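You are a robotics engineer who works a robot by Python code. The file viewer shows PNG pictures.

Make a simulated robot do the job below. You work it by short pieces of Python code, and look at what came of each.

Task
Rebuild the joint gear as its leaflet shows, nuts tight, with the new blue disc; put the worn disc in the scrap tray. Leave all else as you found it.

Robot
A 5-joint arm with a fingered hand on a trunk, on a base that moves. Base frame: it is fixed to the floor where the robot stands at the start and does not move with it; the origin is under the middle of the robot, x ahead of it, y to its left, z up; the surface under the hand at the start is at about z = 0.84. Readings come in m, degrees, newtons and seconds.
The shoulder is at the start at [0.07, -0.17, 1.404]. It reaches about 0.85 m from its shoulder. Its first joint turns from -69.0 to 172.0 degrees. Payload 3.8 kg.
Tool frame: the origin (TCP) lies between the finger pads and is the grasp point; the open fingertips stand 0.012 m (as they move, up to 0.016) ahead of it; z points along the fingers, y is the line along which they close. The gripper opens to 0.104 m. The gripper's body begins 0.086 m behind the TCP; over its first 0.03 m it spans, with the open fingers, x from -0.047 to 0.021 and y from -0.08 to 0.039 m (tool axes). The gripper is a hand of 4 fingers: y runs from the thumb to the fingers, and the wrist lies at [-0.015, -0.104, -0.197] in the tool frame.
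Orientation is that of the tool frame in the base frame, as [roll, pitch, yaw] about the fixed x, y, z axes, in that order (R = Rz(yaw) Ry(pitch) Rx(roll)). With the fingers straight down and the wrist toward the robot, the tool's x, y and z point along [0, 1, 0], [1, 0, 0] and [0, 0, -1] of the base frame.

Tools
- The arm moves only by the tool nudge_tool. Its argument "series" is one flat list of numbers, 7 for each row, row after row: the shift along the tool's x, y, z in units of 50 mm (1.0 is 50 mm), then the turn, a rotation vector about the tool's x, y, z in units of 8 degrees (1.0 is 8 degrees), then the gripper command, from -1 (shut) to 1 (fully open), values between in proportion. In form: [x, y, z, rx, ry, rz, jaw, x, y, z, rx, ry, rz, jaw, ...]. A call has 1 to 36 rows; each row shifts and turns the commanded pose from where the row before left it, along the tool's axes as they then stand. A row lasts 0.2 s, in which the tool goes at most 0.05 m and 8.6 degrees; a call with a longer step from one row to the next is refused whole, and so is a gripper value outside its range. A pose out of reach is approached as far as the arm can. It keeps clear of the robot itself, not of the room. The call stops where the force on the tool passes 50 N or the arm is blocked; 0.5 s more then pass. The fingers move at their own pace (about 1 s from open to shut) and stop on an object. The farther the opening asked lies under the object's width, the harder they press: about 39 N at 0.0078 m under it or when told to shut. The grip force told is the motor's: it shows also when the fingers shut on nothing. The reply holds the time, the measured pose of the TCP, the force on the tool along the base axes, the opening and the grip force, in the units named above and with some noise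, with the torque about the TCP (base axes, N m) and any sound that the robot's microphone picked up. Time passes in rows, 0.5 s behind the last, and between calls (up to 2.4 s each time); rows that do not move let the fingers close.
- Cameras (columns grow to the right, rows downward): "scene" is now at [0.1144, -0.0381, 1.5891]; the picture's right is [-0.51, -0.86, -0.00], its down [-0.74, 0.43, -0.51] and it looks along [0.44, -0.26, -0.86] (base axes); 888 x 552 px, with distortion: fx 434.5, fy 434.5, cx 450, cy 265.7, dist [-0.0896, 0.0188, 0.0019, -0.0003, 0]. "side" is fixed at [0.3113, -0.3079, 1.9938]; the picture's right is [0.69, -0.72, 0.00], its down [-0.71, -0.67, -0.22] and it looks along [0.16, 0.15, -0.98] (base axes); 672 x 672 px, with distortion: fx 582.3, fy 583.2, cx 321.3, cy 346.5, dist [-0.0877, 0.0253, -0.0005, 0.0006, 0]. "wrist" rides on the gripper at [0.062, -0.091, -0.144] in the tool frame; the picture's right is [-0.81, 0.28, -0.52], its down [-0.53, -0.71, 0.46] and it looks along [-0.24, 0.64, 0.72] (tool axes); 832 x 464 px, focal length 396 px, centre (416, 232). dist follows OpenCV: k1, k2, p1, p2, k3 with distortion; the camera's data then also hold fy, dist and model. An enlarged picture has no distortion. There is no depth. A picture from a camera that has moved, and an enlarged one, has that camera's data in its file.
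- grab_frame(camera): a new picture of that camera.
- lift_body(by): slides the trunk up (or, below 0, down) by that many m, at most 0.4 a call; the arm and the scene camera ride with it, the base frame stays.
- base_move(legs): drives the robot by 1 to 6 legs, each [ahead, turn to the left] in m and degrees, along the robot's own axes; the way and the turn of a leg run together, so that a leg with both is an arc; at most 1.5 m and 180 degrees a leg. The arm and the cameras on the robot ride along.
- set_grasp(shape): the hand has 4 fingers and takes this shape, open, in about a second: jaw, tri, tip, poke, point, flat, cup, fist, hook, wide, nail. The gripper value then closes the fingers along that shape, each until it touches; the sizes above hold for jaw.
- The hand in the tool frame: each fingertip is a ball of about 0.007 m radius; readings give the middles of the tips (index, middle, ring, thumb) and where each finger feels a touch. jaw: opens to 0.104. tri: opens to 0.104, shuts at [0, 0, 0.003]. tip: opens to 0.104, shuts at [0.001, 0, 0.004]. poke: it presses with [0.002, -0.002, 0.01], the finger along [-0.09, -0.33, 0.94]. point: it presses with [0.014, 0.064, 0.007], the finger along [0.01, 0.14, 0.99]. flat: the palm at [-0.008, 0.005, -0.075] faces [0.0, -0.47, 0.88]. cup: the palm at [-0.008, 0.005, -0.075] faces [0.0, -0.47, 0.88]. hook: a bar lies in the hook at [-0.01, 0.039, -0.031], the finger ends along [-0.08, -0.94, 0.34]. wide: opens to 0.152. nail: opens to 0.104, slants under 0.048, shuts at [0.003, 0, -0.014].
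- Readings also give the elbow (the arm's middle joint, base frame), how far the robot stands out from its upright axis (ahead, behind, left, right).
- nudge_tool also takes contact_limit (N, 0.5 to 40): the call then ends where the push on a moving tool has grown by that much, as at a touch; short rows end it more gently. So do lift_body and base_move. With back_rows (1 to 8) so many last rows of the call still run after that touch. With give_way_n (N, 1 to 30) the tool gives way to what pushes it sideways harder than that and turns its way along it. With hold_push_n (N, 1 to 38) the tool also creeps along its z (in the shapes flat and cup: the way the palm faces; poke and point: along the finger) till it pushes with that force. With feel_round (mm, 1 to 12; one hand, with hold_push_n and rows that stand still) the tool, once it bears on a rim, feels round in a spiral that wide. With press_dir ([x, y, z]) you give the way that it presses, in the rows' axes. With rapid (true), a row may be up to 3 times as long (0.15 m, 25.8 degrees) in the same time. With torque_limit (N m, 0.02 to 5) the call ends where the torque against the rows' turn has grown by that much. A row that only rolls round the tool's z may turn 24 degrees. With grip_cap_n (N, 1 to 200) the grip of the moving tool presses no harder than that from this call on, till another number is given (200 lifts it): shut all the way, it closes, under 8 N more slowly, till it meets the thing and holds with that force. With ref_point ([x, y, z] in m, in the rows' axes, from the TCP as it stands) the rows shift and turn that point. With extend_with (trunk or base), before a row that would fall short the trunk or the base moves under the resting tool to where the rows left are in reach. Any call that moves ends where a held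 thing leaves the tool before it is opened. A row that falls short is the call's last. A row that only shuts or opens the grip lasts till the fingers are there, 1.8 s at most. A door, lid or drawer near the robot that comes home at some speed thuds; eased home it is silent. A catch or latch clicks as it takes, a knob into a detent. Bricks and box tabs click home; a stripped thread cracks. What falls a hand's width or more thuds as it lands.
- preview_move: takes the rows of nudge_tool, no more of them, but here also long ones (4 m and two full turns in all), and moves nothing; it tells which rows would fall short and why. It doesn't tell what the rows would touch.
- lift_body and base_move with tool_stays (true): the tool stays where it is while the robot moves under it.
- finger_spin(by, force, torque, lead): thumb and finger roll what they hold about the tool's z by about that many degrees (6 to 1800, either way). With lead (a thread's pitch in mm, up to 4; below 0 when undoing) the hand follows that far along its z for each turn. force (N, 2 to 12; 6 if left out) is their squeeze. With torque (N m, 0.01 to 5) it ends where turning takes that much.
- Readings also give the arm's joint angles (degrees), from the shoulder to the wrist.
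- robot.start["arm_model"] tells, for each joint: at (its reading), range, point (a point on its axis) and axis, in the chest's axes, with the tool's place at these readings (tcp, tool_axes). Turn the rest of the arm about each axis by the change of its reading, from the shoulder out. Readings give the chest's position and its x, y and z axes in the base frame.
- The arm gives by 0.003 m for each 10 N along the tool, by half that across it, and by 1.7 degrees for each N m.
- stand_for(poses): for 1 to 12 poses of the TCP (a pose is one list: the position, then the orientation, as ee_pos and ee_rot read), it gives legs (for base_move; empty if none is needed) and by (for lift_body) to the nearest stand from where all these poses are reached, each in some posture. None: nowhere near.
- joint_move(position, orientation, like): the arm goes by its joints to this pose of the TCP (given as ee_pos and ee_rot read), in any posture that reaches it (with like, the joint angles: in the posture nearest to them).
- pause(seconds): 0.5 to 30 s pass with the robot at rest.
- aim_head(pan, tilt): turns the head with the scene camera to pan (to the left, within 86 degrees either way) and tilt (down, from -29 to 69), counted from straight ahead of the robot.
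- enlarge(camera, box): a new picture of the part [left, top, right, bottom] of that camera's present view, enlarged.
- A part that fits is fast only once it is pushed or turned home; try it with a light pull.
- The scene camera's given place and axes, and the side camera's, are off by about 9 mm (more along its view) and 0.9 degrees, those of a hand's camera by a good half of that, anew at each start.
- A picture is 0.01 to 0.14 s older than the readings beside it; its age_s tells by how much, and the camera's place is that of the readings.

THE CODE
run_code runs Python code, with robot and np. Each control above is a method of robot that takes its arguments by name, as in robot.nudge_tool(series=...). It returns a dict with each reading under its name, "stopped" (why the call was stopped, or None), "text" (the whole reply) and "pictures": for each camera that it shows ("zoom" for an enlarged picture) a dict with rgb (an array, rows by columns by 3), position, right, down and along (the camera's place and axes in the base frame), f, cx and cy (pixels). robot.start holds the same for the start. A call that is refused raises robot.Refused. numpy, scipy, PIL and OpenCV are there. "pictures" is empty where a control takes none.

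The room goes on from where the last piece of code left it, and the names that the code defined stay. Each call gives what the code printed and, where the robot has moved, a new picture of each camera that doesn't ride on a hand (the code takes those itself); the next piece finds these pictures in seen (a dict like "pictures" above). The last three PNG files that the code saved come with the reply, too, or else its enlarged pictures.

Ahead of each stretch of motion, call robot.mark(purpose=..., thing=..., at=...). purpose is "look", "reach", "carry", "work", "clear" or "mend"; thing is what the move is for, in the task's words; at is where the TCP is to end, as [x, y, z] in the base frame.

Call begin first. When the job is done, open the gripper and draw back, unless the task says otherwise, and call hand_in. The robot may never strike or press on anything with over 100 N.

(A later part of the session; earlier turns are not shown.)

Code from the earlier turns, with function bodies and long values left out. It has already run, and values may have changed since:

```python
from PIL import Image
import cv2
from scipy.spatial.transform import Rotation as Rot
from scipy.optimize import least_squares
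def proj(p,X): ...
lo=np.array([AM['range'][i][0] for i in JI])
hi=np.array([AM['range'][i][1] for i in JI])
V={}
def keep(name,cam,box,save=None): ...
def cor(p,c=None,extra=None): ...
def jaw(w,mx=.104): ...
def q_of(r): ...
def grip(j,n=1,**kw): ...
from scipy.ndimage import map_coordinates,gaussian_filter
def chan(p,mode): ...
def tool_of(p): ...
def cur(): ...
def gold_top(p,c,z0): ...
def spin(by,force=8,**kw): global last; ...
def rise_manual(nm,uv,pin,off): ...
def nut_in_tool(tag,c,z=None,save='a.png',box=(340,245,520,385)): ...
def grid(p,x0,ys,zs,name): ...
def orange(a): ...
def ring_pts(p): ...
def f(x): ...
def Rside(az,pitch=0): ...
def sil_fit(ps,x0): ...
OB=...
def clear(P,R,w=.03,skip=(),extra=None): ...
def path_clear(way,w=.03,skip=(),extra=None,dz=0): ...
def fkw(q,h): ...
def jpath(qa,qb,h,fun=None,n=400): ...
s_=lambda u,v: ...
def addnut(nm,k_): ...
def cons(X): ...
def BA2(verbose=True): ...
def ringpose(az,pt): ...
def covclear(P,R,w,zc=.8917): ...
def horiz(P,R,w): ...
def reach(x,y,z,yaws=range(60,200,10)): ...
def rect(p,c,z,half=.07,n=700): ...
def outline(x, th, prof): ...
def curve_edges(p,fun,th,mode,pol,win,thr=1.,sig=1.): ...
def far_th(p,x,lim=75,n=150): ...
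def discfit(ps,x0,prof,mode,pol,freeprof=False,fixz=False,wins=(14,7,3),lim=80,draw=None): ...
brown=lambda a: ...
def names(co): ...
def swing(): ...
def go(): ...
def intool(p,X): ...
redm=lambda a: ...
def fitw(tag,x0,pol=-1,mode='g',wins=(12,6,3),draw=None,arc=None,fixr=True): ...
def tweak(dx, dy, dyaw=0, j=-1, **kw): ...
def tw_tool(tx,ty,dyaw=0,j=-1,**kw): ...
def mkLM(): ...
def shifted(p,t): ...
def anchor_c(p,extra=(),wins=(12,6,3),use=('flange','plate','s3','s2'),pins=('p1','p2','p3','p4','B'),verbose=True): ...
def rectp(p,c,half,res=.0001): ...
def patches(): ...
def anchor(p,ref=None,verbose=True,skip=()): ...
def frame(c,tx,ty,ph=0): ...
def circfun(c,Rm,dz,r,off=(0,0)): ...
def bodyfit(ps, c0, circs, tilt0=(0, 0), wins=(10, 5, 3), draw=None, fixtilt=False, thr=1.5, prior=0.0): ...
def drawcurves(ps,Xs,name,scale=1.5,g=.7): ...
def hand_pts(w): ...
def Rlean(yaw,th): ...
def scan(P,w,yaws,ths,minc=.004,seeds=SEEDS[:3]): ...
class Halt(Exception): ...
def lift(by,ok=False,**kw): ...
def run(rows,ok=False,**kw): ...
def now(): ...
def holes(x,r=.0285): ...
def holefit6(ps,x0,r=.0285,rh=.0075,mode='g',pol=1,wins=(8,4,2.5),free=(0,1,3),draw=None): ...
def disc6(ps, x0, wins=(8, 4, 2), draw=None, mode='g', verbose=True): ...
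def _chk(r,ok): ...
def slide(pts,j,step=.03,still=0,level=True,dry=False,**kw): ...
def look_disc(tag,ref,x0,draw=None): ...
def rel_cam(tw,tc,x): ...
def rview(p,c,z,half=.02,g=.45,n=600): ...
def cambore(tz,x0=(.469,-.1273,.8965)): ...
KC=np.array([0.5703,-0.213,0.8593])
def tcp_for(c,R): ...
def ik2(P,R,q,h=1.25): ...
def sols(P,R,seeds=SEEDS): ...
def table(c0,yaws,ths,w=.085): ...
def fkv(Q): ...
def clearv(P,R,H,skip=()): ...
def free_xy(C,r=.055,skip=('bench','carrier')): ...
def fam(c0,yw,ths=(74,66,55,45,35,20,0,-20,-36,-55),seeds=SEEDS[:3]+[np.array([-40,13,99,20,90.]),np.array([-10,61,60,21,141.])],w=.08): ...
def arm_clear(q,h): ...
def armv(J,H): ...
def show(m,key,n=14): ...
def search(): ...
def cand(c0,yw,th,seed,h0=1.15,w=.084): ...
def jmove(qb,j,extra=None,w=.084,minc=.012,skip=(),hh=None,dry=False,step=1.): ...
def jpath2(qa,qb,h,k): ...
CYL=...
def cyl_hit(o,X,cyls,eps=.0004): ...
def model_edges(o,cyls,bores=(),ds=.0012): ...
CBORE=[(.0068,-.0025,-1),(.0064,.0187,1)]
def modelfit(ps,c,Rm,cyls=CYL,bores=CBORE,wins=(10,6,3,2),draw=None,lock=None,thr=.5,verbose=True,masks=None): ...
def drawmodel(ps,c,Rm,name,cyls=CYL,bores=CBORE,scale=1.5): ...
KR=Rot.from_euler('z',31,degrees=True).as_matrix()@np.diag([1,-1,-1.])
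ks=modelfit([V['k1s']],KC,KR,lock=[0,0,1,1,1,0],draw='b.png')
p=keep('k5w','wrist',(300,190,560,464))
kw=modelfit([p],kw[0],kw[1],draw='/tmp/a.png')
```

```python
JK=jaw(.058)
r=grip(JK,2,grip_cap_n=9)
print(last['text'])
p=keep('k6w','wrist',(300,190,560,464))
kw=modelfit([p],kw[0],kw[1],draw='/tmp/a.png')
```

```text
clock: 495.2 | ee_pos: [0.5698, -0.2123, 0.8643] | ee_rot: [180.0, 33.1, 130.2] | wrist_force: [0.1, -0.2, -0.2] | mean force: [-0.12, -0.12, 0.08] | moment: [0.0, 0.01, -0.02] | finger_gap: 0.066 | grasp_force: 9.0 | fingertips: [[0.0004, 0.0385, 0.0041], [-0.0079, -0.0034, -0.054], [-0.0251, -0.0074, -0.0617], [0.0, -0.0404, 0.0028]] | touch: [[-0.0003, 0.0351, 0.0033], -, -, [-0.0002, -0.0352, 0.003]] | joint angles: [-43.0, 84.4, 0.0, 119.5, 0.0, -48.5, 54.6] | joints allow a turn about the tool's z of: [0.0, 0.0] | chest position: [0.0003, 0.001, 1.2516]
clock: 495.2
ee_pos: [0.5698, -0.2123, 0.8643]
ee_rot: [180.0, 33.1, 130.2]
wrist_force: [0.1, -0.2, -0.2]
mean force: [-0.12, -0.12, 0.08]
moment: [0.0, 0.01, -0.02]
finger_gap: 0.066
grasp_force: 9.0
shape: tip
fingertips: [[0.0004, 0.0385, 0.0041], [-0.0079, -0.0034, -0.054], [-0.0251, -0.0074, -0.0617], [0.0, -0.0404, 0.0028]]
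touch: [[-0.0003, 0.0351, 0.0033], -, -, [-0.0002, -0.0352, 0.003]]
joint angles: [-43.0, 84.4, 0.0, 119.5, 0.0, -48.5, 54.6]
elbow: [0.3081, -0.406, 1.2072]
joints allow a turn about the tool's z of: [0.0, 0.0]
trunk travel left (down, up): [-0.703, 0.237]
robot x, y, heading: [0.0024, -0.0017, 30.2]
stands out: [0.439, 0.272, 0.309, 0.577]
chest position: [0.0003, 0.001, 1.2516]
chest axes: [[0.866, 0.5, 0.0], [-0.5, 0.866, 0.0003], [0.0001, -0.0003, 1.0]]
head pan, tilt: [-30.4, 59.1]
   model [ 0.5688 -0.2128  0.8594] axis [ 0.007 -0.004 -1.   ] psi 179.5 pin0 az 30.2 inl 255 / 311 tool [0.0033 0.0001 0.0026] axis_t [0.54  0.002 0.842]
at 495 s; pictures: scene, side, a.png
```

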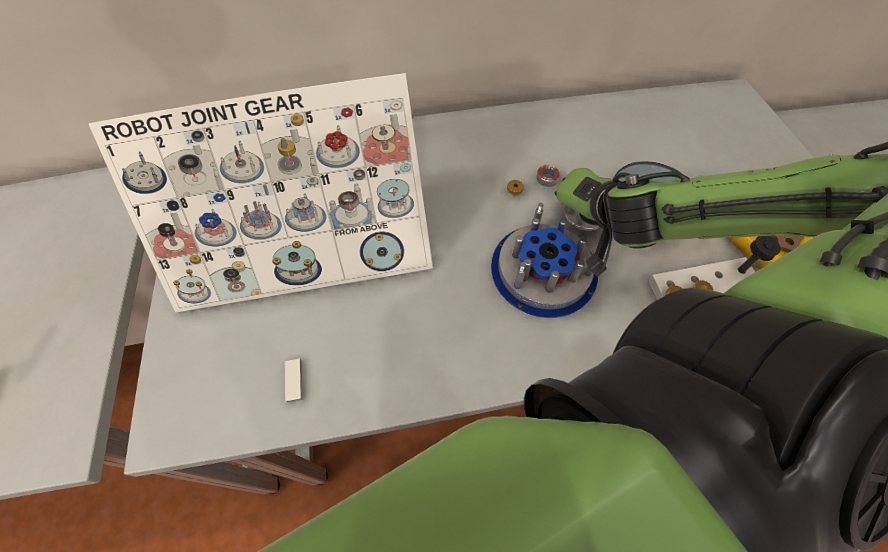

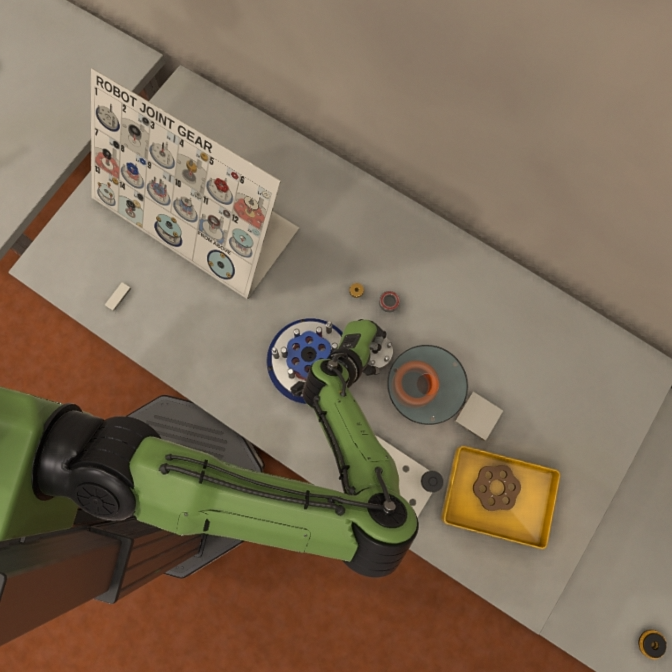

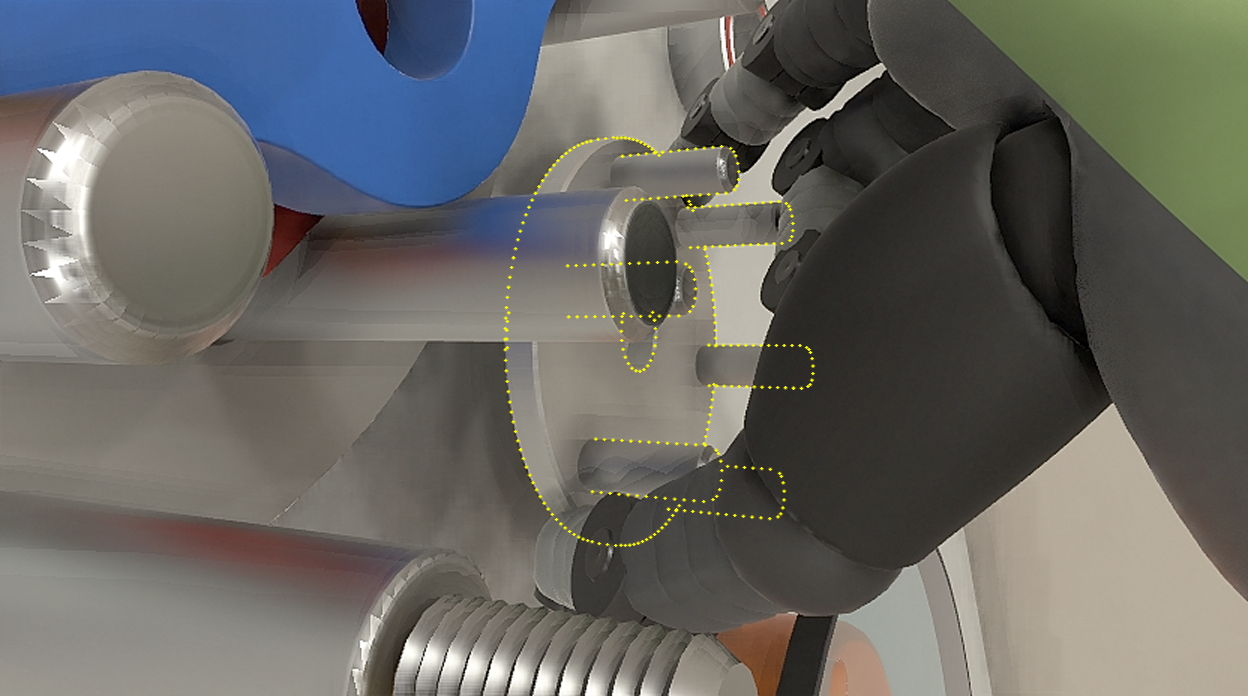

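```python
def kin(p,k):
    P,R=tool_of(p);return R.T@(k[0]-P),R.T@k[1]
def kout(p,kt):
    P,R=tool_of(p);return P+R@kt[0],R@kt[1]
KT=kin(p,kw)
r=lift(0.015)
p=keep('k7w','wrist',(300,190,560,464))
kw=modelfit([p],*kout(p,KT),draw='/tmp/a.png');KT=kin(p,kw)
print(last.get('touch'))
def kpts(kt):
    c,Rm=kt;t=np.linspace(0,2*np.pi,24,endpoint=False)
    X=np.vstack([np.c_[.0358*np.cos(t),.0358*np.sin(t),0*t+z] for z in (-.0025,.0025)]+[np.c_[.012*np.cos(t),.012*np.sin(t),0*t+.0187]]+[np.c_[.0324*np.cos(t[::4]),.0324*np.sin(t[::4]),0*t[::4]-.025]])
    return np.c_[c+X@Rm.T,np.zeros(len(X))]
OBk=OB.pop('carrier',None)
for F_ in [(0.74,-0.25)]:
    for yaw,th in [(131,1.6),(131,-56)]:
        R=Rlean(yaw,th);P=tcp_for([*F_,0.8624],R)
        for q,h in sols(P,R): print(F_,yaw,th,q.round(1),round(h,3),arm_clear(q,h),{k:round(v,3) for k,v in clear(P,R,.084).items() if v<.03})
R=Rlean(131,1.6);P=tcp_for([.74,-.25,.8624],R);qF,hF,e=ik2(P,R,[-50,117,55,43,110],1.085);print(qF,hF,e)
W=jmove(qF,JK,extra=kpts(KT),w=.066,dry=True)
print(np.array([x[0] for x in W]).round(3))
```

```text
clock: 496.2 | ee_pos: [0.5703, -0.2126, 0.8782] | ee_rot: [-180.0, 33.0, 130.1] | wrist_force: [-0.3, -0.2, -0.9] | moment: [0.04, 0.02, 0.03] | finger_gap: 0.0655 | grasp_force: 9.2 | fingertips: [[0.0004, 0.0385, 0.0041], [-0.0079, -0.0026, -0.0589], [-0.0255, -0.0053, -0.066], [0.0, -0.0404, 0.0028]] | touch: [[-0.0008, 0.0353, 0.0035], -, -, [0.0004, -0.0346, 0.0036]] | joint angles: [-43.3, 85.0, 0.0, 119.8, 0.0, -48.8, 55.3] | chest position: [0.0008, 0.0001, 1.2641]
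   model [ 0.5691 -0.2121  0.8727] axis [ 0.02  -0.037 -0.999] psi 177.6 pin0 az 30.1 inl 288 / 338 tool [0.0034 0.0004 0.0028] axis_t [ 0.513 -0.009  0.859]
[[-0.0008, 0.0353, 0.0035], None, None, [0.0004, -0.0346, 0.0036]]
(0.74, -0.25) 131 1.6 [-49.5 117.7  57.5  41.4 110.2] 1.099 (0.112, 'cover') {'bench': 0.014}
(0.74, -0.25) 131 -56 [-51.8 118.2  99.9 -47.3  74.5] 1.14 (0.036, 'gear') {'flange': 0.026, 'bench': 0.013, 'plate': 0.021}
(0.74, -0.25) 131 -56 [ -0.1  50.2  90.4 -44.5  -8.7] 1.222 (0.021, 'studC') {'flange': 0.026, 'bench': 0.013, 'plate': 0.021}
[-49.5332 117.727   57.457   41.4211 110.1582] 1.098546487910262 3.136165915355382e-13
   path 7 {'gear': 0.016, 'flange': 0.02, 'ring': 0.01, 'bench': 0.011, 'cover': -0.01, 'plate': 0.015, 'studA': 0.031, 'studC': 0.014, 'brg': 0.023} arm (0.069, 'studC') zmin 0.875 end [ 0.7401 -0.2501  1.0315]
[[ 0.57  -0.212  0.877]
 [ 0.606 -0.222  0.875]
 [ 0.642 -0.234  0.882]
 [ 0.674 -0.244  0.9  ]
 [ 0.7   -0.252  0.927]
 [ 0.719 -0.255  0.959]
 [ 0.732 -0.254  0.995]
 [ 0.74  -0.25   1.031]]
at 496 s; pictures: scene, side, a.png
```

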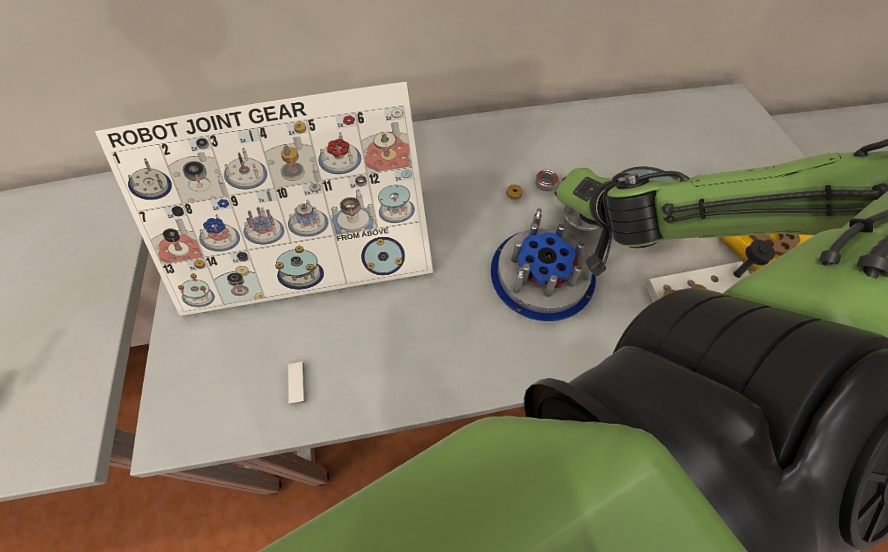

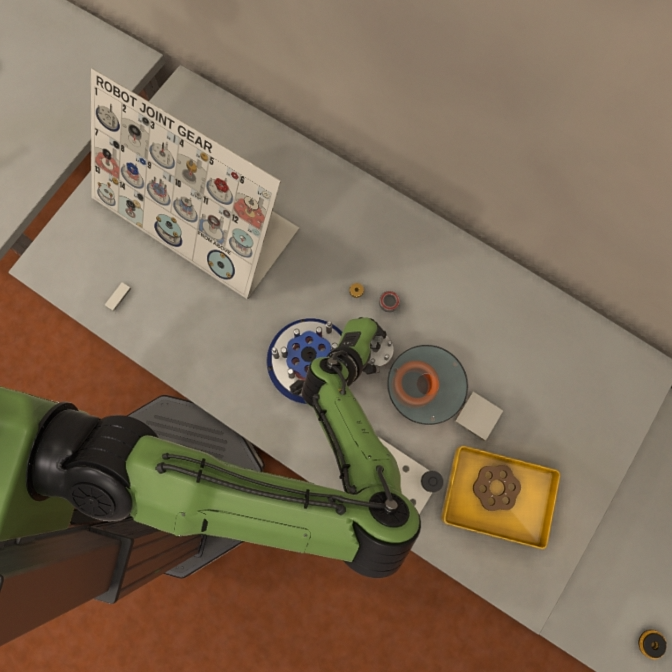

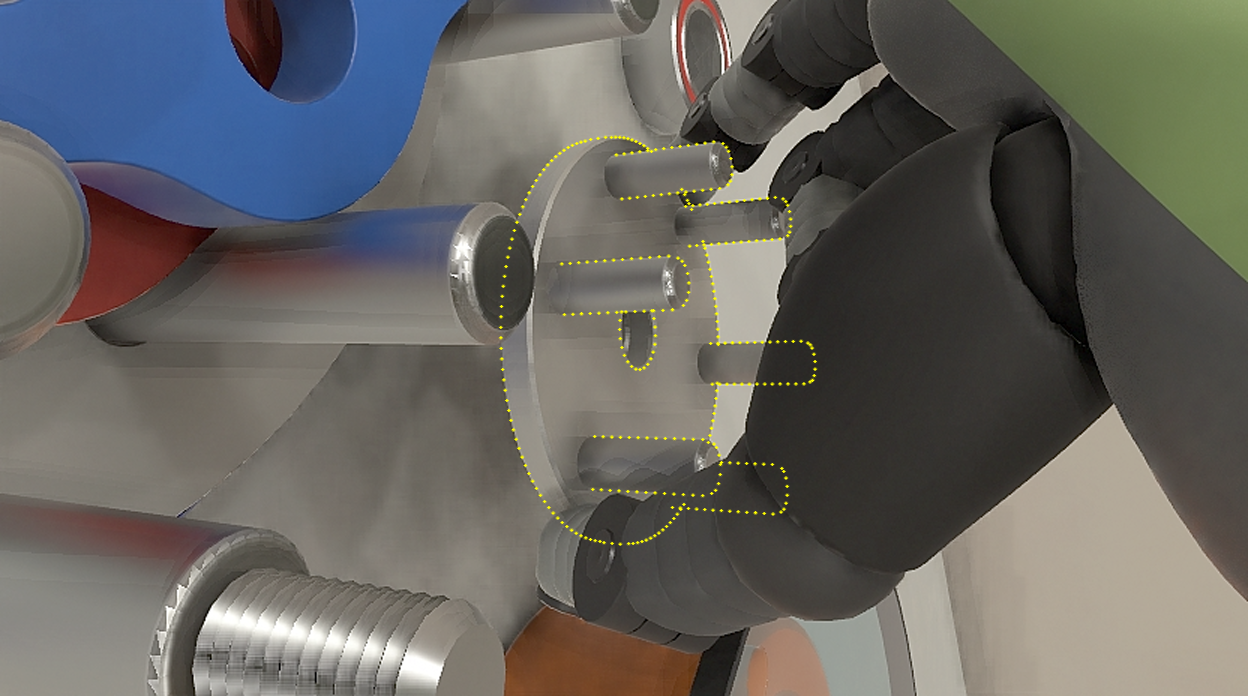

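```python
r=robot.enlarge(camera='wrist',box=[300,190,560,464]);print(r['text'][-200:])
p=dict(r['pictures']['zoom']);p['cam']='wrist';V['k8w']=p
kw=modelfit([p],*kout(p,KT),draw='/tmp/a.png');KT=kin(p,kw)
```

```text
1.69 times; it has an f, cx and cy of its own
   model [ 0.5693 -0.2121  0.8726] axis [ 0.021 -0.036 -0.999] psi 177.6 pin0 az 30.1 inl 290 / 339 tool [0.0034 0.0005 0.0029] axis_t [ 0.513 -0.008  0.859]
at 496 s; pictures: a.png
```

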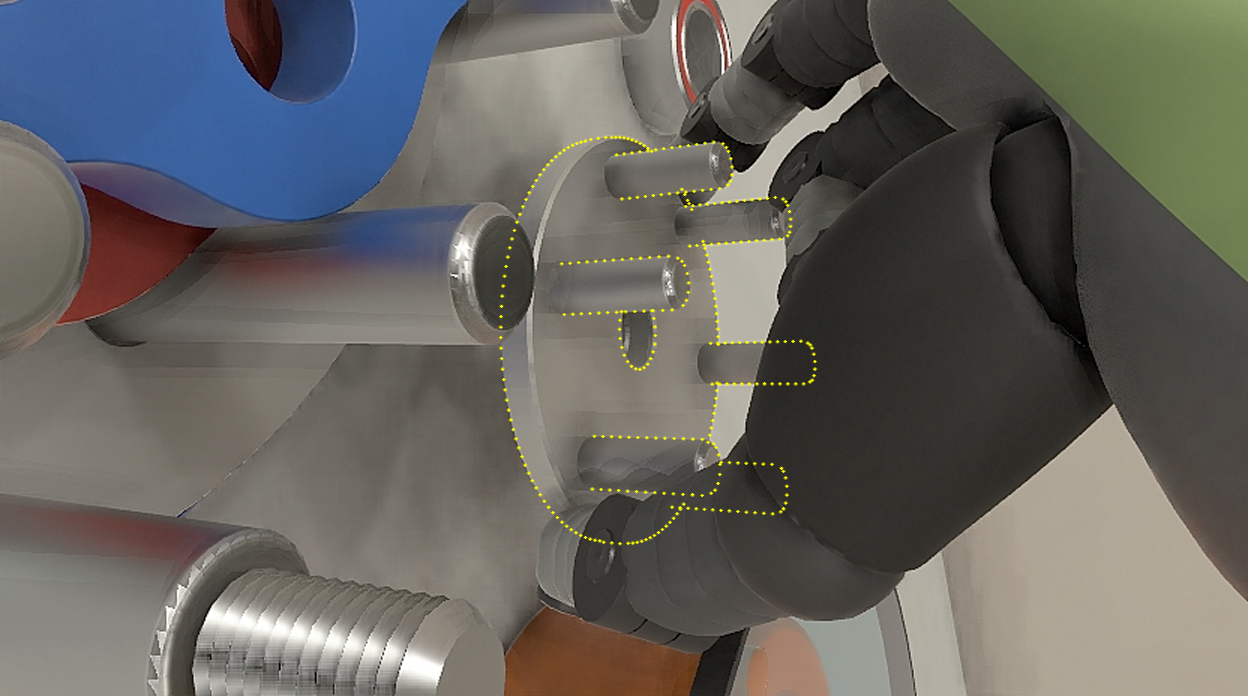

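```python
ang=np.degrees(np.arctan2(KT[1][0,2],KT[1][2,2]));print(ang)
thA=34.8-ang
R=Rlean(131,thA);P=np.array([.74,-.25,.8624])-R@KT[0];qF,hF,e=ik2(P,R,[-50,117,55,43,110],1.085);print(thA,qF,hF,e,arm_clear(qF,hF))
h0=last['chest position'][2]
for dh in (.02,.03,.04):
    W=jmove(qF,JK,extra=kpts(KT),w=.066,dry=True,hh=h0+dh)
```

```text
30.83769641570525
3.962303584294748 [-48.5856 118.5157  52.9885  48.0935 112.5017] 1.07064128507601 1.7068747266740743e-13 (0.111, 'cover')
   path 8 {'gear': 0.031, 'flange': 0.038, 'ring': 0.015, 'bench': 0.031, 'cover': -0.006, 'plate': 0.026, 'studA': 0.04, 'studC': 0.033, 'brg': 0.037} arm (0.089, 'studC') zmin 0.895 end [ 0.7419 -0.253   1.0786]
   path 8 {'gear': 0.036, 'ring': 0.017, 'cover': 0.001, 'plate': 0.035} arm (0.099, 'studC') zmin 0.905 end [ 0.7419 -0.253   1.0886]
   path 8 {'gear': 0.036, 'ring': 0.023, 'cover': 0.008} arm (0.109, 'studC') zmin 0.915 end [ 0.7419 -0.253   1.0986]
at 496 s; pictures: none, as the robot has not moved
```

```python
robot.mark(purpose='mend',thing='carrier (turn it right side up)',at=P.round(4).tolist())
lift(0.05)
jmove(qF,JK,extra=kpts(KT),w=.066)
def klow(k): return kpts(k)[:,2].min()
def kmeas(name,box=(280,170,580,464),draw='/tmp/a.png'):
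    global kw,KT
    p=keep(name,'wrist',box);kw=modelfit([p],*kout(p,KT),draw=draw);KT=kin(p,kw);print('   lowest',round(klow(kw),4),'ang in tool',np.degrees(np.arctan2(KT[1][0,2],KT[1][2,2])).round(1),'touch',last.get('touch'));return p
p=kmeas('k9w')
assert abs(KT[0][1])<.002 and last['grasp_force']>7
lift(-(klow(kw)-0.840-0.015))
p=kmeas('k10w')
```

```text
clock: 497.4 | ee_pos: [0.5709, -0.2131, 0.9269] | ee_rot: [-179.9, 33.1, 130.0] | wrist_force: [-0.1, -0.2, -1.2] | moment: [0.02, -0.02, 0.04] | finger_gap: 0.0655 | grasp_force: 8.9 | fingertips: [[0.0004, 0.0385, 0.0041], [-0.0079, -0.0026, -0.0589], [-0.0249, -0.0044, -0.066], [0.0, -0.0404, 0.0028]] | touch: [[-0.0002, 0.0348, 0.0037], -, -, [-0.0002, -0.0347, 0.0029]] | joint angles: [-43.4, 85.2, 0.0, 119.8, 0.0, -48.9, 55.6] | chest position: [0.0006, 0.0001, 1.3148]
   path 8 {'gear': 0.037, 'ring': 0.032, 'cover': 0.018} arm (0.119, 'studC') zmin 0.926 end [ 0.7419 -0.253   1.1093]
clock: 499.5 | ee_pos: [0.7424, -0.2543, 1.1081] | ee_rot: [-180.0, -4.1, 130.9] | wrist_force: [0.2, -0.3, -0.5] | moment: [0.02, 0.0, 0.0] | finger_gap: 0.0667 | grasp_force: 9.3 | fingertips: [[0.0004, 0.0385, 0.0041], [-0.0079, -0.0026, -0.0589], [-0.0249, -0.0044, -0.066], [-0.0008, -0.0405, 0.0029]] | touch: [[0.0003, 0.0347, 0.004], -, -, [0.0013, -0.0345, 0.0023]] | joint angles: [-48.6, 118.3, 0.0, 53.2, 0.0, 47.8, 112.4] | joints allow a turn about the tool's z of: [0.0, 0.0] | chest position: [0.0008, -0.0023, 1.3171]
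   model [ 0.7382 -0.2523  1.1028] axis [-0.35   0.4   -0.847] psi 147.9 pin0 az 32.2 inl 260 / 327 tool [0.0035 0.0002 0.0036] axis_t [ 0.471 -0.002  0.882]
   lowest 1.0807 ang in tool 28.1 touch [[0.0003, 0.0347, 0.004], None, None, [0.0013, -0.0345, 0.0023]]
clock: 502.6 | ee_pos: [0.74, -0.2541, 0.8836] | ee_rot: [-179.9, -4.1, 131.1] | wrist_force: [-1.0, -0.5, -0.4] | moment: [-0.01, 0.0, 0.01] | finger_gap: 0.0667 | grasp_force: 9.3 | fingertips: [[0.0004, 0.0385, 0.0041], [-0.0079, -0.0026, -0.0589], [-0.0249, -0.0044, -0.066], [-0.0008, -0.0405, 0.0029]] | touch: [[0.0002, 0.0346, 0.0034], -, -, [0.0011, -0.035, 0.0033]] | joint angles: [-48.6, 118.3, 0.0, 53.3, 0.0, 47.9, 112.3] | chest position: [0.0009, 0.0005, 1.0937]
   model [ 0.7387 -0.2511  0.8805] axis [-0.351  0.403 -0.845] psi 147.7 pin0 az 32.2 inl 267 / 324 tool [0.0035 0.0002 0.0035] axis_t [ 0.473 -0.001  0.881]
   lowest 0.8583 ang in tool 28.3 touch [[0.0002, 0.0346, 0.0034], None, None, [0.0011, -0.035, 0.0033]]
at 503 s; pictures: scene, side, a.png
```

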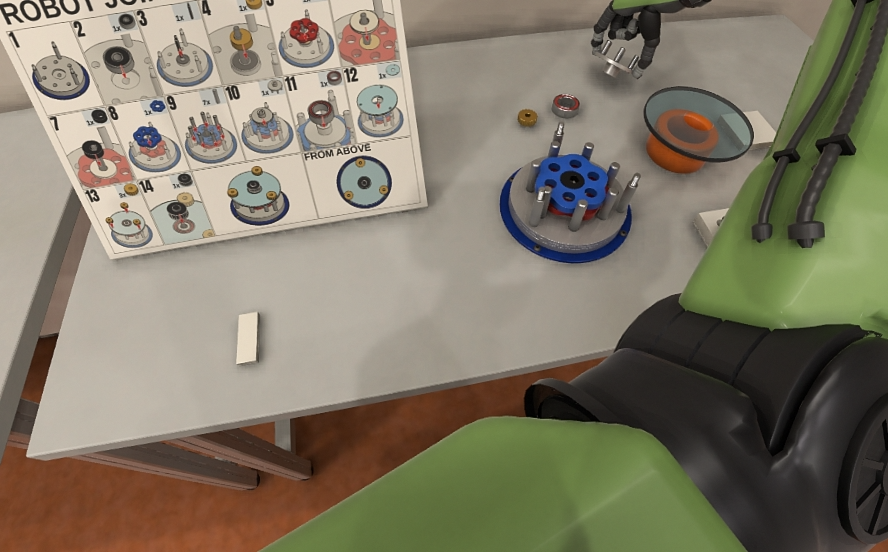

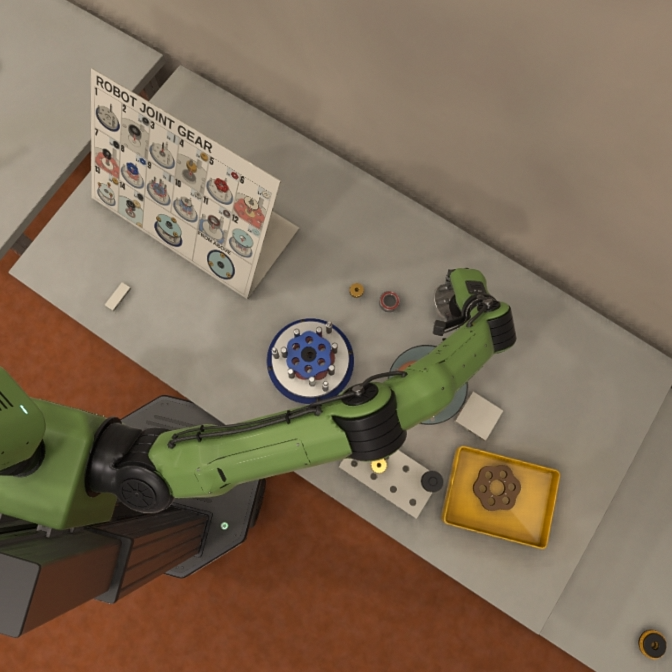

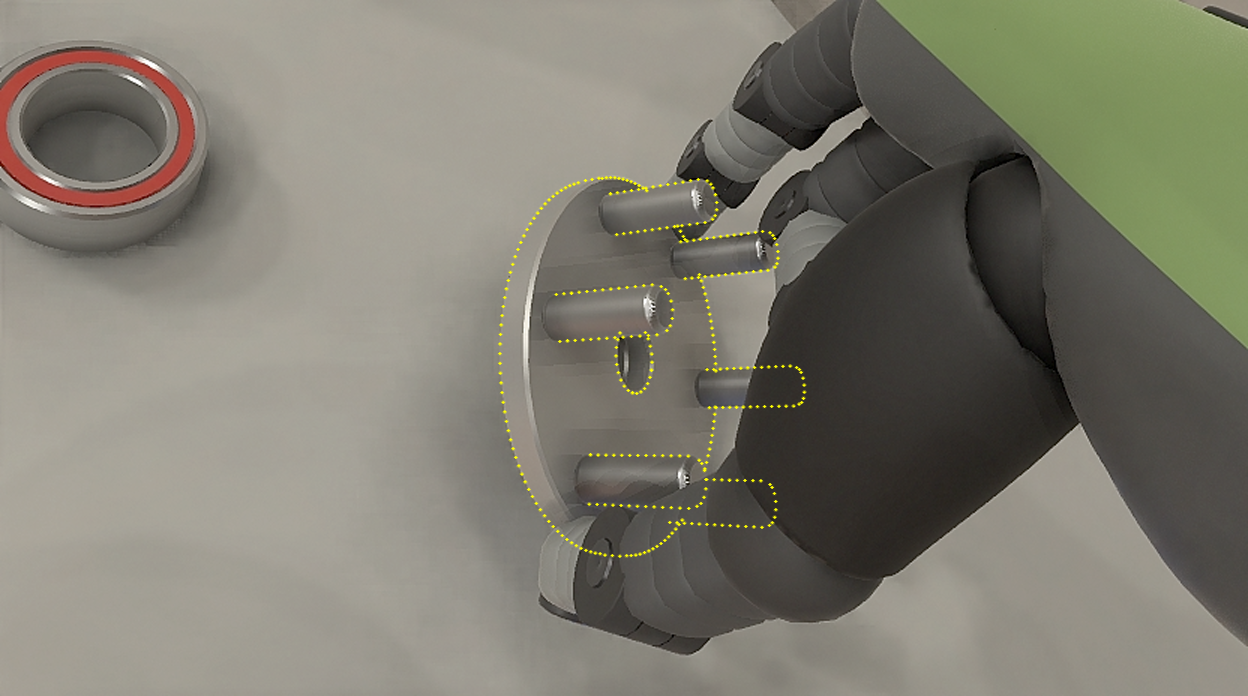

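```python
def near_q(Rg,Pg,wz=1.,wxy=1.,h=None,wq=.15):
    # joints nearest to the present ones that give this orientation, position as near as may be
    q0=q_of(last);h=last['chest position'][2] if h is None else h
    def f(q):
        p,r=fkw(q,h);return np.r_[(p-Pg)*1000*[wxy,wxy,wz]*.2,3000*Rot.from_matrix(r@Rg.T).as_rotvec(),(q-q0)*wq]
    s=least_squares(f,q0,bounds=(lo,hi));p,r=fkw(s.x,h);print('   near_q',s.x.round(1),'dq',(s.x-q0).round(1),'P',p.round(4));return s.x
P0,R0=fkw(q_of(last),last['chest position'][2])
qn=near_q(R0@Rot.from_euler('y',3.0,degrees=True).as_matrix(),P0,wz=1,wxy=.5)
W=jmove(qn,JK,extra=kpts(KT),w=.066,dry=True)
```

```text
near_q [-47.8 117.3  53.5  50.3 113.3] dq [ 0.8 -1.   0.2  2.4  1. ] P [ 0.7309 -0.2513  0.8864]
   path 1 {'bench': 0.02, 'cover': 0.039} arm (0.13, 'cover') zmin 0.886 end [ 0.7309 -0.2513  0.8864]
at 503 s; pictures: none, as the robot has not moved
```

```python
qn=near_q(R0@Rot.from_euler('y',3.0,degrees=True).as_matrix(),P0,wz=.3,wxy=1.5)
W=jmove(qn,JK,extra=kpts(KT),w=.066)
p=kmeas('k11w')
d=klow(kw)-0.840
r=lift(-(d+0.004),ok=True,contact_limit=3)
p=kmeas('k12w')
```

```text
near_q [-47.4 118.5  50.7  53.3 114.6] dq [ 1.2  0.2 -2.6  5.4  2.3] P [ 0.7365 -0.2523  0.9056]
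   path 1 {'bench': 0.02} arm (0.131, 'cover') zmin 0.886 end [ 0.7365 -0.2523  0.9056]
clock: 503.2 | ee_pos: [0.7373, -0.2545, 0.9041] | ee_rot: [179.7, -6.8, 131.2] | wrist_force: [-1.3, -0.6, -1.5] | moment: [0.01, -0.05, 0.01] | finger_gap: 0.0667 | grasp_force: 9.5 | fingertips: [[0.0004, 0.0385, 0.0041], [-0.0079, -0.0026, -0.0589], [-0.0249, -0.0044, -0.066], [-0.0008, -0.0405, 0.0029]] | touch: [[0.0, 0.0346, 0.0043], -, -, [0.0012, -0.0346, 0.0024]] | joint angles: [-47.3, 118.3, 0.0, 50.7, 0.0, 53.1, 114.2] | joints allow a turn about the tool's z of: [0.0, 0.0] | chest position: [0.0007, 0.0004, 1.0936]
   model [ 0.7345 -0.2515  0.8985] axis [-0.378  0.438 -0.815] psi 144.6 pin0 az 32.6 inl 265 / 324 tool [0.0035 0.0002 0.0035] axis_t [ 0.476 -0.001  0.88 ]
   lowest 0.8758 ang in tool 28.4 touch [[0.0, 0.0346, 0.0043], None, None, [0.0012, -0.0346, 0.0024]]
clock: 506.4 | ee_pos: [0.7377, -0.2545, 0.8664] | ee_rot: [179.8, -6.8, 131.1] | wrist_force: [-0.7, -0.4, 0.8] | moment: [-0.02, 0.03, 0.01] | finger_gap: 0.0668 | grasp_force: 9.1 | fingertips: [[0.0004, 0.0385, 0.0041], [-0.0079, -0.0026, -0.0589], [-0.0249, -0.0044, -0.066], [-0.0008, -0.0405, 0.0029]] | touch: [[0.0, 0.0356, 0.004], -, -, [0.0013, -0.0351, 0.0025]] | joint angles: [-47.4, 118.5, 0.0, 50.5, 0.0, 53.2, 114.4] | chest position: [-0.0005, -0.0015, 1.0545] | stopped: the force on the tool changed by as much as was asked; the commanded pose is now the measured one
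   model [ 0.7347 -0.2516  0.8629] axis [-0.37   0.425 -0.826] psi 145.7 pin0 az 32.4 inl 274 / 335 tool [0.0035 0.     0.0031] axis_t [ 0.461 -0.003  0.887]
   lowest 0.8407 ang in tool 27.5 touch [[0.0, 0.0356, 0.004], None, None, [0.0013, -0.0351, 0.0025]]
at 506 s; pictures: scene, side, a.png
```

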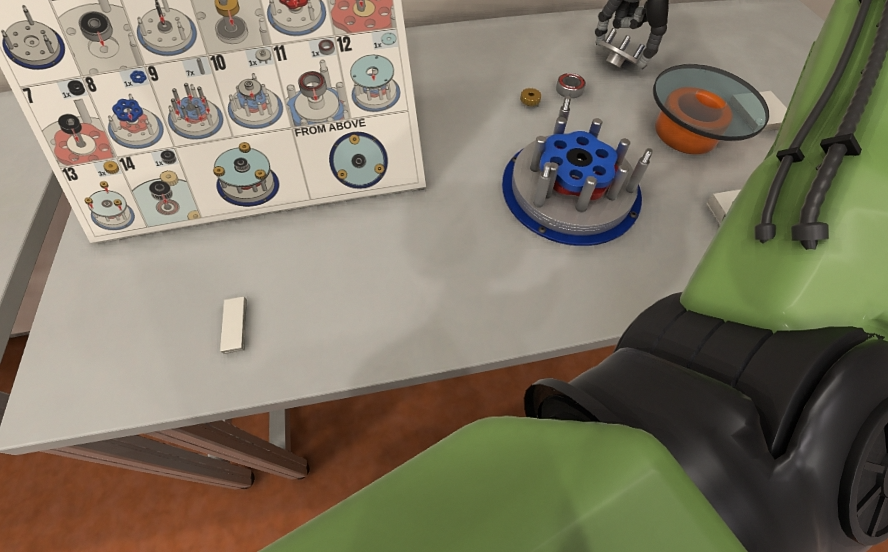

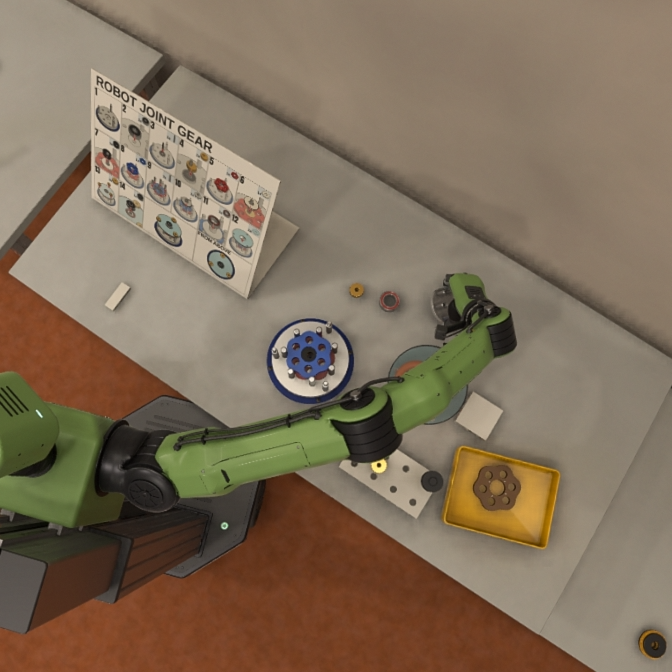

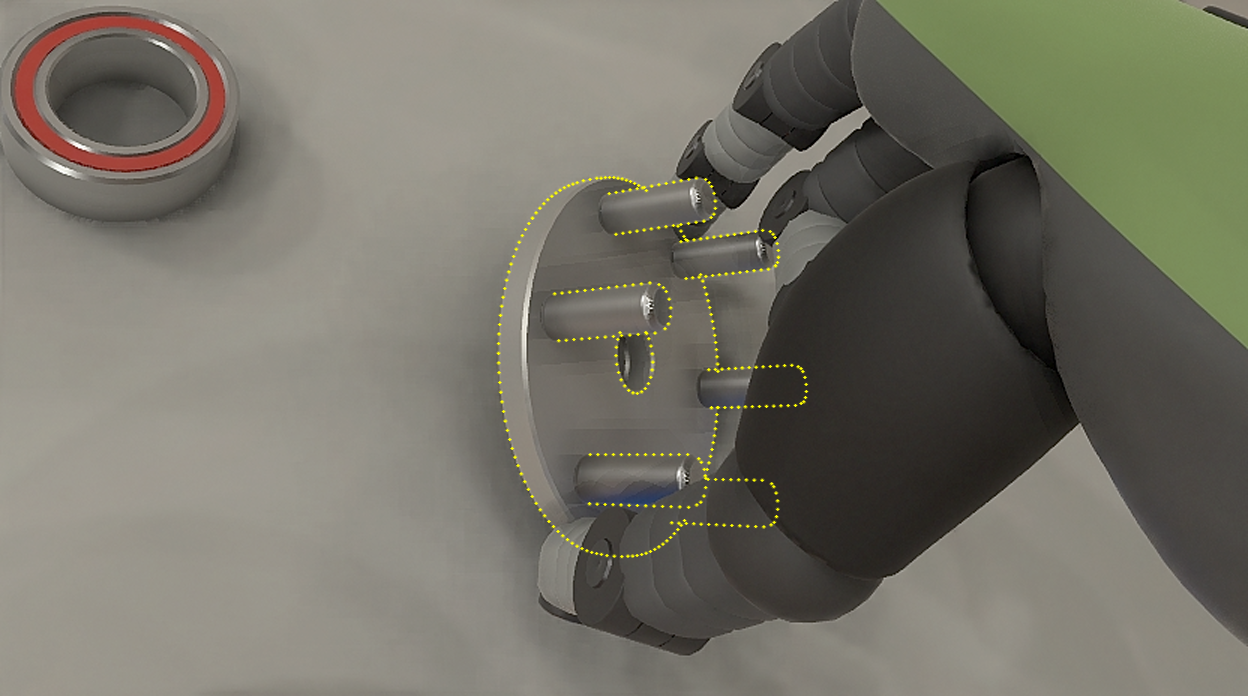

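```python
r=run([[0,0,0,0,0,0,jaw(w)] for w in (.0655,.069,.069,.0725,.0725,.076,.084)])
p=kmeas('k13w')
```

```text
clock: 508.3 | ee_pos: [0.7378, -0.2546, 0.8659] | ee_rot: [179.8, -7.0, 131.1] | wrist_force: [0.2, -0.5, -0.3] | mean force: [0.06, -0.03, 0.33] | moment: [0.03, -0.01, -0.03] | finger_gap: 0.0847 | grasp_force: 0.1 | fingertips: [[-0.0002, 0.0486, 0.0039], [-0.0081, -0.0026, -0.0493], [-0.0258, -0.0071, -0.0567], [0.0004, -0.0504, 0.0029]] | joint angles: [-47.3, 118.5, 0.0, 50.6, 0.0, 53.2, 114.4] | joints allow a turn about the tool's z of: [0.0, 0.0] | chest position: [-0.0002, -0.0016, 1.0545]
   model [ 0.7349 -0.2511  0.8637] axis [-0.398  0.411 -0.82 ] psi 145.1 pin0 az 32.1 inl 294 / 340 tool [0.0034 0.001  0.0026] axis_t [ 0.468 -0.035  0.883]
   lowest 0.8412 ang in tool 28.0 touch None
at 508 s; pictures: scene, side, a.png
```

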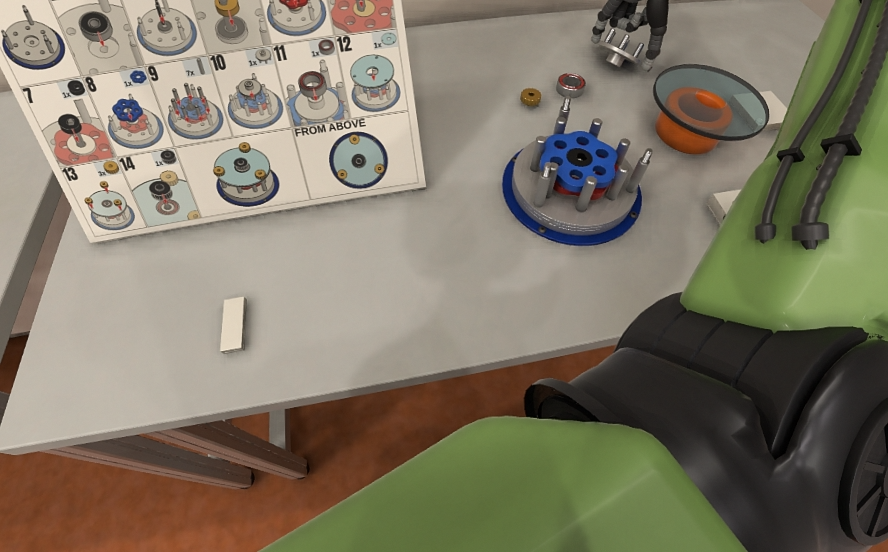

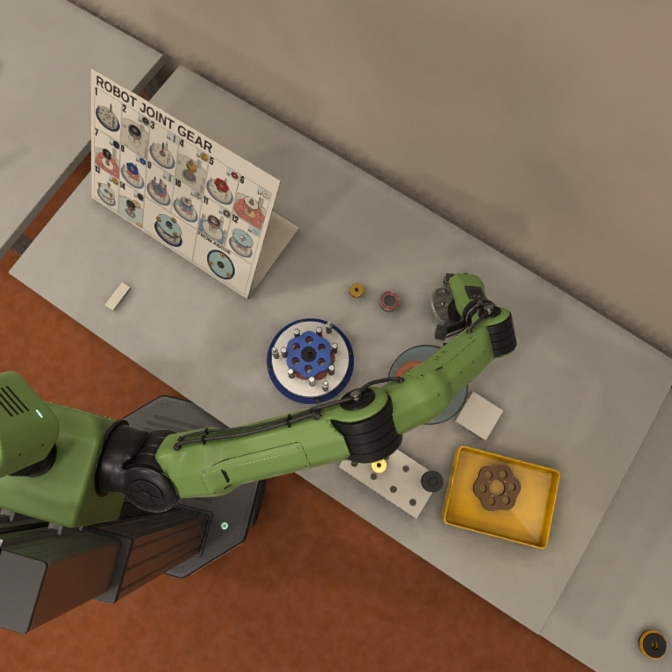

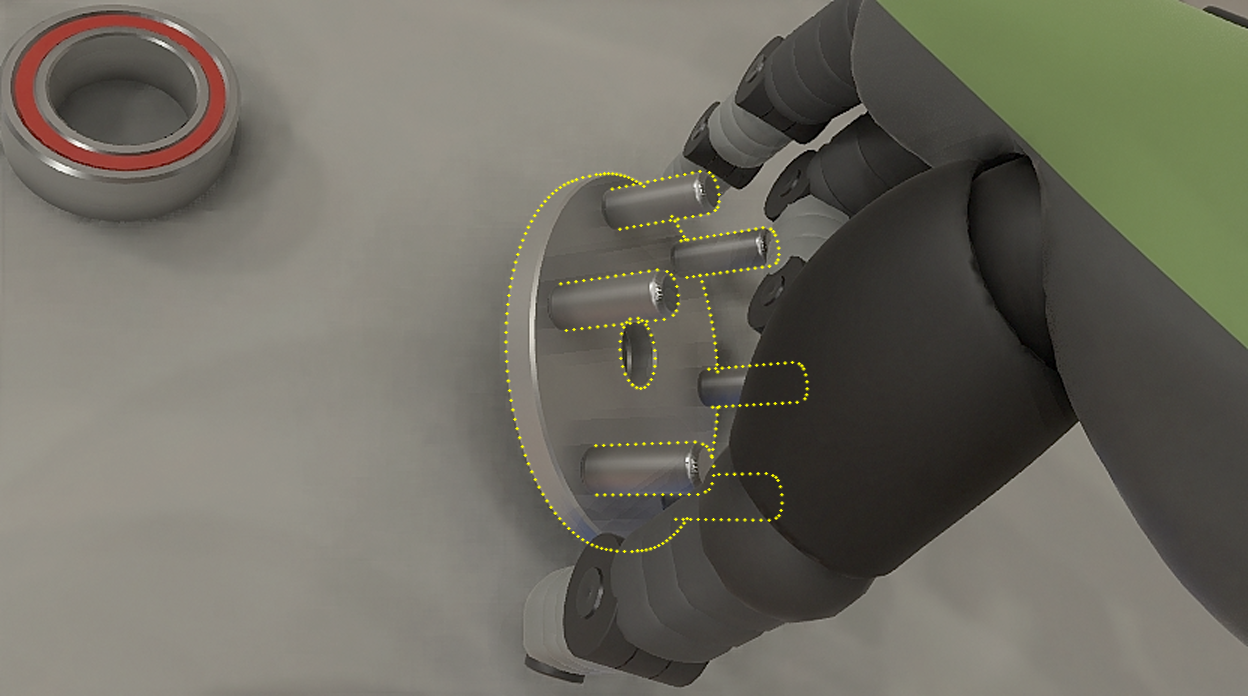

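```python
KC=kw[0].copy();KC[2]=0.8628;yawB=np.degrees(np.arctan2(kw[1][1,2],kw[1][0,2]));print(KC,yawB)
OB['carrier']=('c',KC[:2]+0.004*np.array([np.cos(np.radians(yawB+180)),np.sin(np.radians(yawB+180))]),0.037,0.903)
for th in (-56,-60,-64,-68):
    R=Rlean(yawB,th);P=tcp_for(KC,R);q,h,e=ik2(P,R,[-50,115,95,-40,70],1.14)
    print(th,q.round(1),round(h,3),round(e,2),arm_clear(q,h),{k:round(v,3) for k,v in clear(P,R,.084,skip=('carrier',)).items() if v<.03})
print(lo,hi)
def kdist(P,R,k,w=.084):
    # least gap between hand balls and the carrier's cylinders
    H=hand_pts(w);X=((P+H[:,:3]@R.T)-k[0])@k[1];m=9
    for (cx,cy),r,z0,z1,ch in CYL:
        dr=np.maximum(np.hypot(X[:,0]-cx,X[:,1]-cy)-r,0);dz=np.maximum(np.maximum(z0-X[:,2],X[:,2]-z1),0);m=min(m,(np.hypot(dr,dz)-H[:,3]).min())
    return m
th=-60;R=Rlean(yawB,th);P=tcp_for(KC,R);qB,hB,e=ik2(P,R,[-50,115,95,-40,70],1.14)
for hh in (hB+.02,hB+.03,hB+.04):
    W=jmove(qB,jaw(.084),hh=hh,dry=True,skip=('carrier',));print([round(kdist(x[0],x[1],kw),3) for x in W],np.array([x[0][2] for x in W]).round(3))
```

```text
[ 0.7349 -0.2511  0.8628] 134.09481776335505
-56 [-43.1 110.3 102.5 -44.4  62.2] 1.124 0.0 (0.038, 'gear') {'flange': 0.026, 'bench': 0.013, 'cover': 0.024, 'plate': 0.02}
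-60 [-39.9 108.5 104.9 -48.5  56.7] 1.104 0.0 (0.024, 'gear') {'gear': 0.019, 'flange': 0.016, 'bench': 0.013, 'cover': 0.024, 'plate': 0.013}
-64 [-35.9 106.2 107.2 -52.1  50.2] 1.081 0.0 (0.01, 'gear') {'gear': 0.005, 'flange': 0.008, 'bench': 0.005, 'cover': 0.024, 'plate': 0.01, 'studA': 0.022, 'brg': 0.028}
-68 [-30.8 103.2 109.4 -55.4  42.4] 1.055 0.0 (-0.004, 'gear') {'gear': -0.009, 'flange': 0.002, 'bench': -0.006, 'cover': 0.024, 'plate': 0.009, 'studA': 0.012, 'studC': 0.026, 'brg': 0.023}
[ -66.  -23.    2. -115. -172.] [170. 147. 144. 115. 172.]
   path 9 {'gear': 0.032, 'flange': 0.033, 'ring': 0.04, 'bench': 0.012, 'cover': 0.022, 'plate': 0.025} arm (0.04, 'gear') zmin 0.868 end [ 0.7328 -0.2489  0.8846]
[np.float64(0.038), np.float64(0.014), np.float64(0.0), np.float64(-0.003), np.float64(-0.008), np.float64(-0.007), np.float64(-0.008), np.float64(-0.005), np.float64(-0.004), np.float64(0.01)] [0.937 0.917 0.9   0.886 0.876 0.871 0.868 0.87  0.876 0.885]
   path 9 {'gear': 0.032, 'bench': 0.022, 'cover': 0.027, 'plate': 0.032} arm (0.049, 'gear') zmin 0.878 end [ 0.7328 -0.2489  0.8946]
[np.float64(0.047), np.float64(0.024), np.float64(0.009), np.float64(0.005), np.float64(-0.004), np.float64(-0.007), np.float64(-0.008), np.float64(-0.009), np.float64(-0.002), np.float64(0.012)] [0.947 0.927 0.91  0.896 0.886 0.881 0.878 0.88  0.886 0.895]
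   path 9 {'gear': 0.032, 'bench': 0.032, 'cover': 0.033, 'plate': 0.04} arm (0.058, 'gear') zmin 0.888 end [ 0.7328 -0.2489  0.9046]
[np.float64(0.055), np.float64(0.034), np.float64(0.017), np.float64(0.009), np.float64(0.005), np.float64(-0.0), np.float64(-0.002), np.float64(-0.005), np.float64(-0.002), np.float64(0.016)] [0.957 0.937 0.92  0.906 0.896 0.891 0.888 0.89  0.896 0.905]
at 508 s; pictures: none, as the robot has not moved
```

```python
def cpath(fun,n,q0=None,hh=None):
    # fun(t)->(P,R) wanted at any height; gives poses on the arm's surface at trunk height hh, and the trunk height that each would need
    q=q_of(last) if q0 is None else q0;W=[];Hs=[];Q=[]
    for t in np.linspace(0,1,n):
        P,R=fun(t);q,h,e=ik2(np.array(P,float),R,q,Hs[-1] if Hs else 1.2);assert e<.3,(t,e,q);Hs.append(h);Q.append(q);W.append((np.array(P,float),R))
    return W,np.array(Hs),np.array(Q)
def thin(W,ds=.04,dr=8.):
    c=np.r_[0,np.cumsum([max(np.linalg.norm(W[i+1][0]-W[i][0])/ds,np.degrees(Rot.from_matrix(W[i][1].T@W[i+1][1]).magnitude())/dr) for i in range(len(W)-1)])]
    m=int(np.ceil(c[-1]));return [W[min(len(W)-1,int(np.searchsorted(c,c[-1]*k/m)))] for k in range(m+1)]
Pn,Rn=fkw(q_of(last),last['chest position'][2]);thB=-58
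PB=tcp_for(KC,Rlean(yawB,thB))
fun=lambda t:(Pn+(PB-Pn)*t,Rlean(131.1+(yawB-131.1)*t,7+(thB-7)*t))
W,Hs,Q=cpath(fun,66)
print(Hs[::5].round(3));print(Q[::5].round(0))
for hh in (Hs.max(),Hs.max()+.01):
    W2=thin([(P+[0,0,hh-h],R) for (P,R),h in zip(W,Hs)])
    print(hh,len(W2),path_clear(W2,.084,skip=('carrier',)),[round(float(kdist(x[0],x[1],kw)),3) for x in W2],np.array([x[0][2] for x in W2]).round(3))
```

```text
[1.053 1.102 1.134 1.157 1.173 1.184 1.189 1.191 1.188 1.181 1.171 1.156 1.137 1.114]
[[-47. 119.  50.  54. 115.]
 [-49. 117.  57.  42. 110.]
 [-51. 116.  63.  32. 105.]
 [-52. 116.  68.  23. 102.]
 [-53. 116.  72.  15.  98.]
 [-53. 116.  76.   6.  95.]
 [-53. 115.  80.  -1.  92.]
 [-53. 115.  84.  -9.  88.]
 [-53. 115.  87. -16.  85.]
 [-52. 115.  91. -23.  81.]
 [-50. 114.  94. -29.  77.]
 [-48. 113.  97. -36.  72.]
 [-46. 112. 101. -41.  66.]
 [-42. 109. 104. -47.  60.]]
1.1908014629101789 10 {'bench': 0.014, 'cover': 0.027} [0.101, 0.062, 0.028, 0.01, 0.005, 0.001, 0.005, 0.01, 0.019, 0.041] [1.006 0.964 0.924 0.89  0.872 0.866 0.871 0.885 0.91  0.941]
1.2008014629101789 10 {'bench': 0.024, 'cover': 0.03} [0.11, 0.071, 0.035, 0.013, 0.009, 0.006, 0.009, 0.012, 0.025, 0.05] [1.016 0.974 0.934 0.9   0.882 0.876 0.881 0.895 0.92  0.951]
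at 508 s; pictures: none, as the robot has not moved
```

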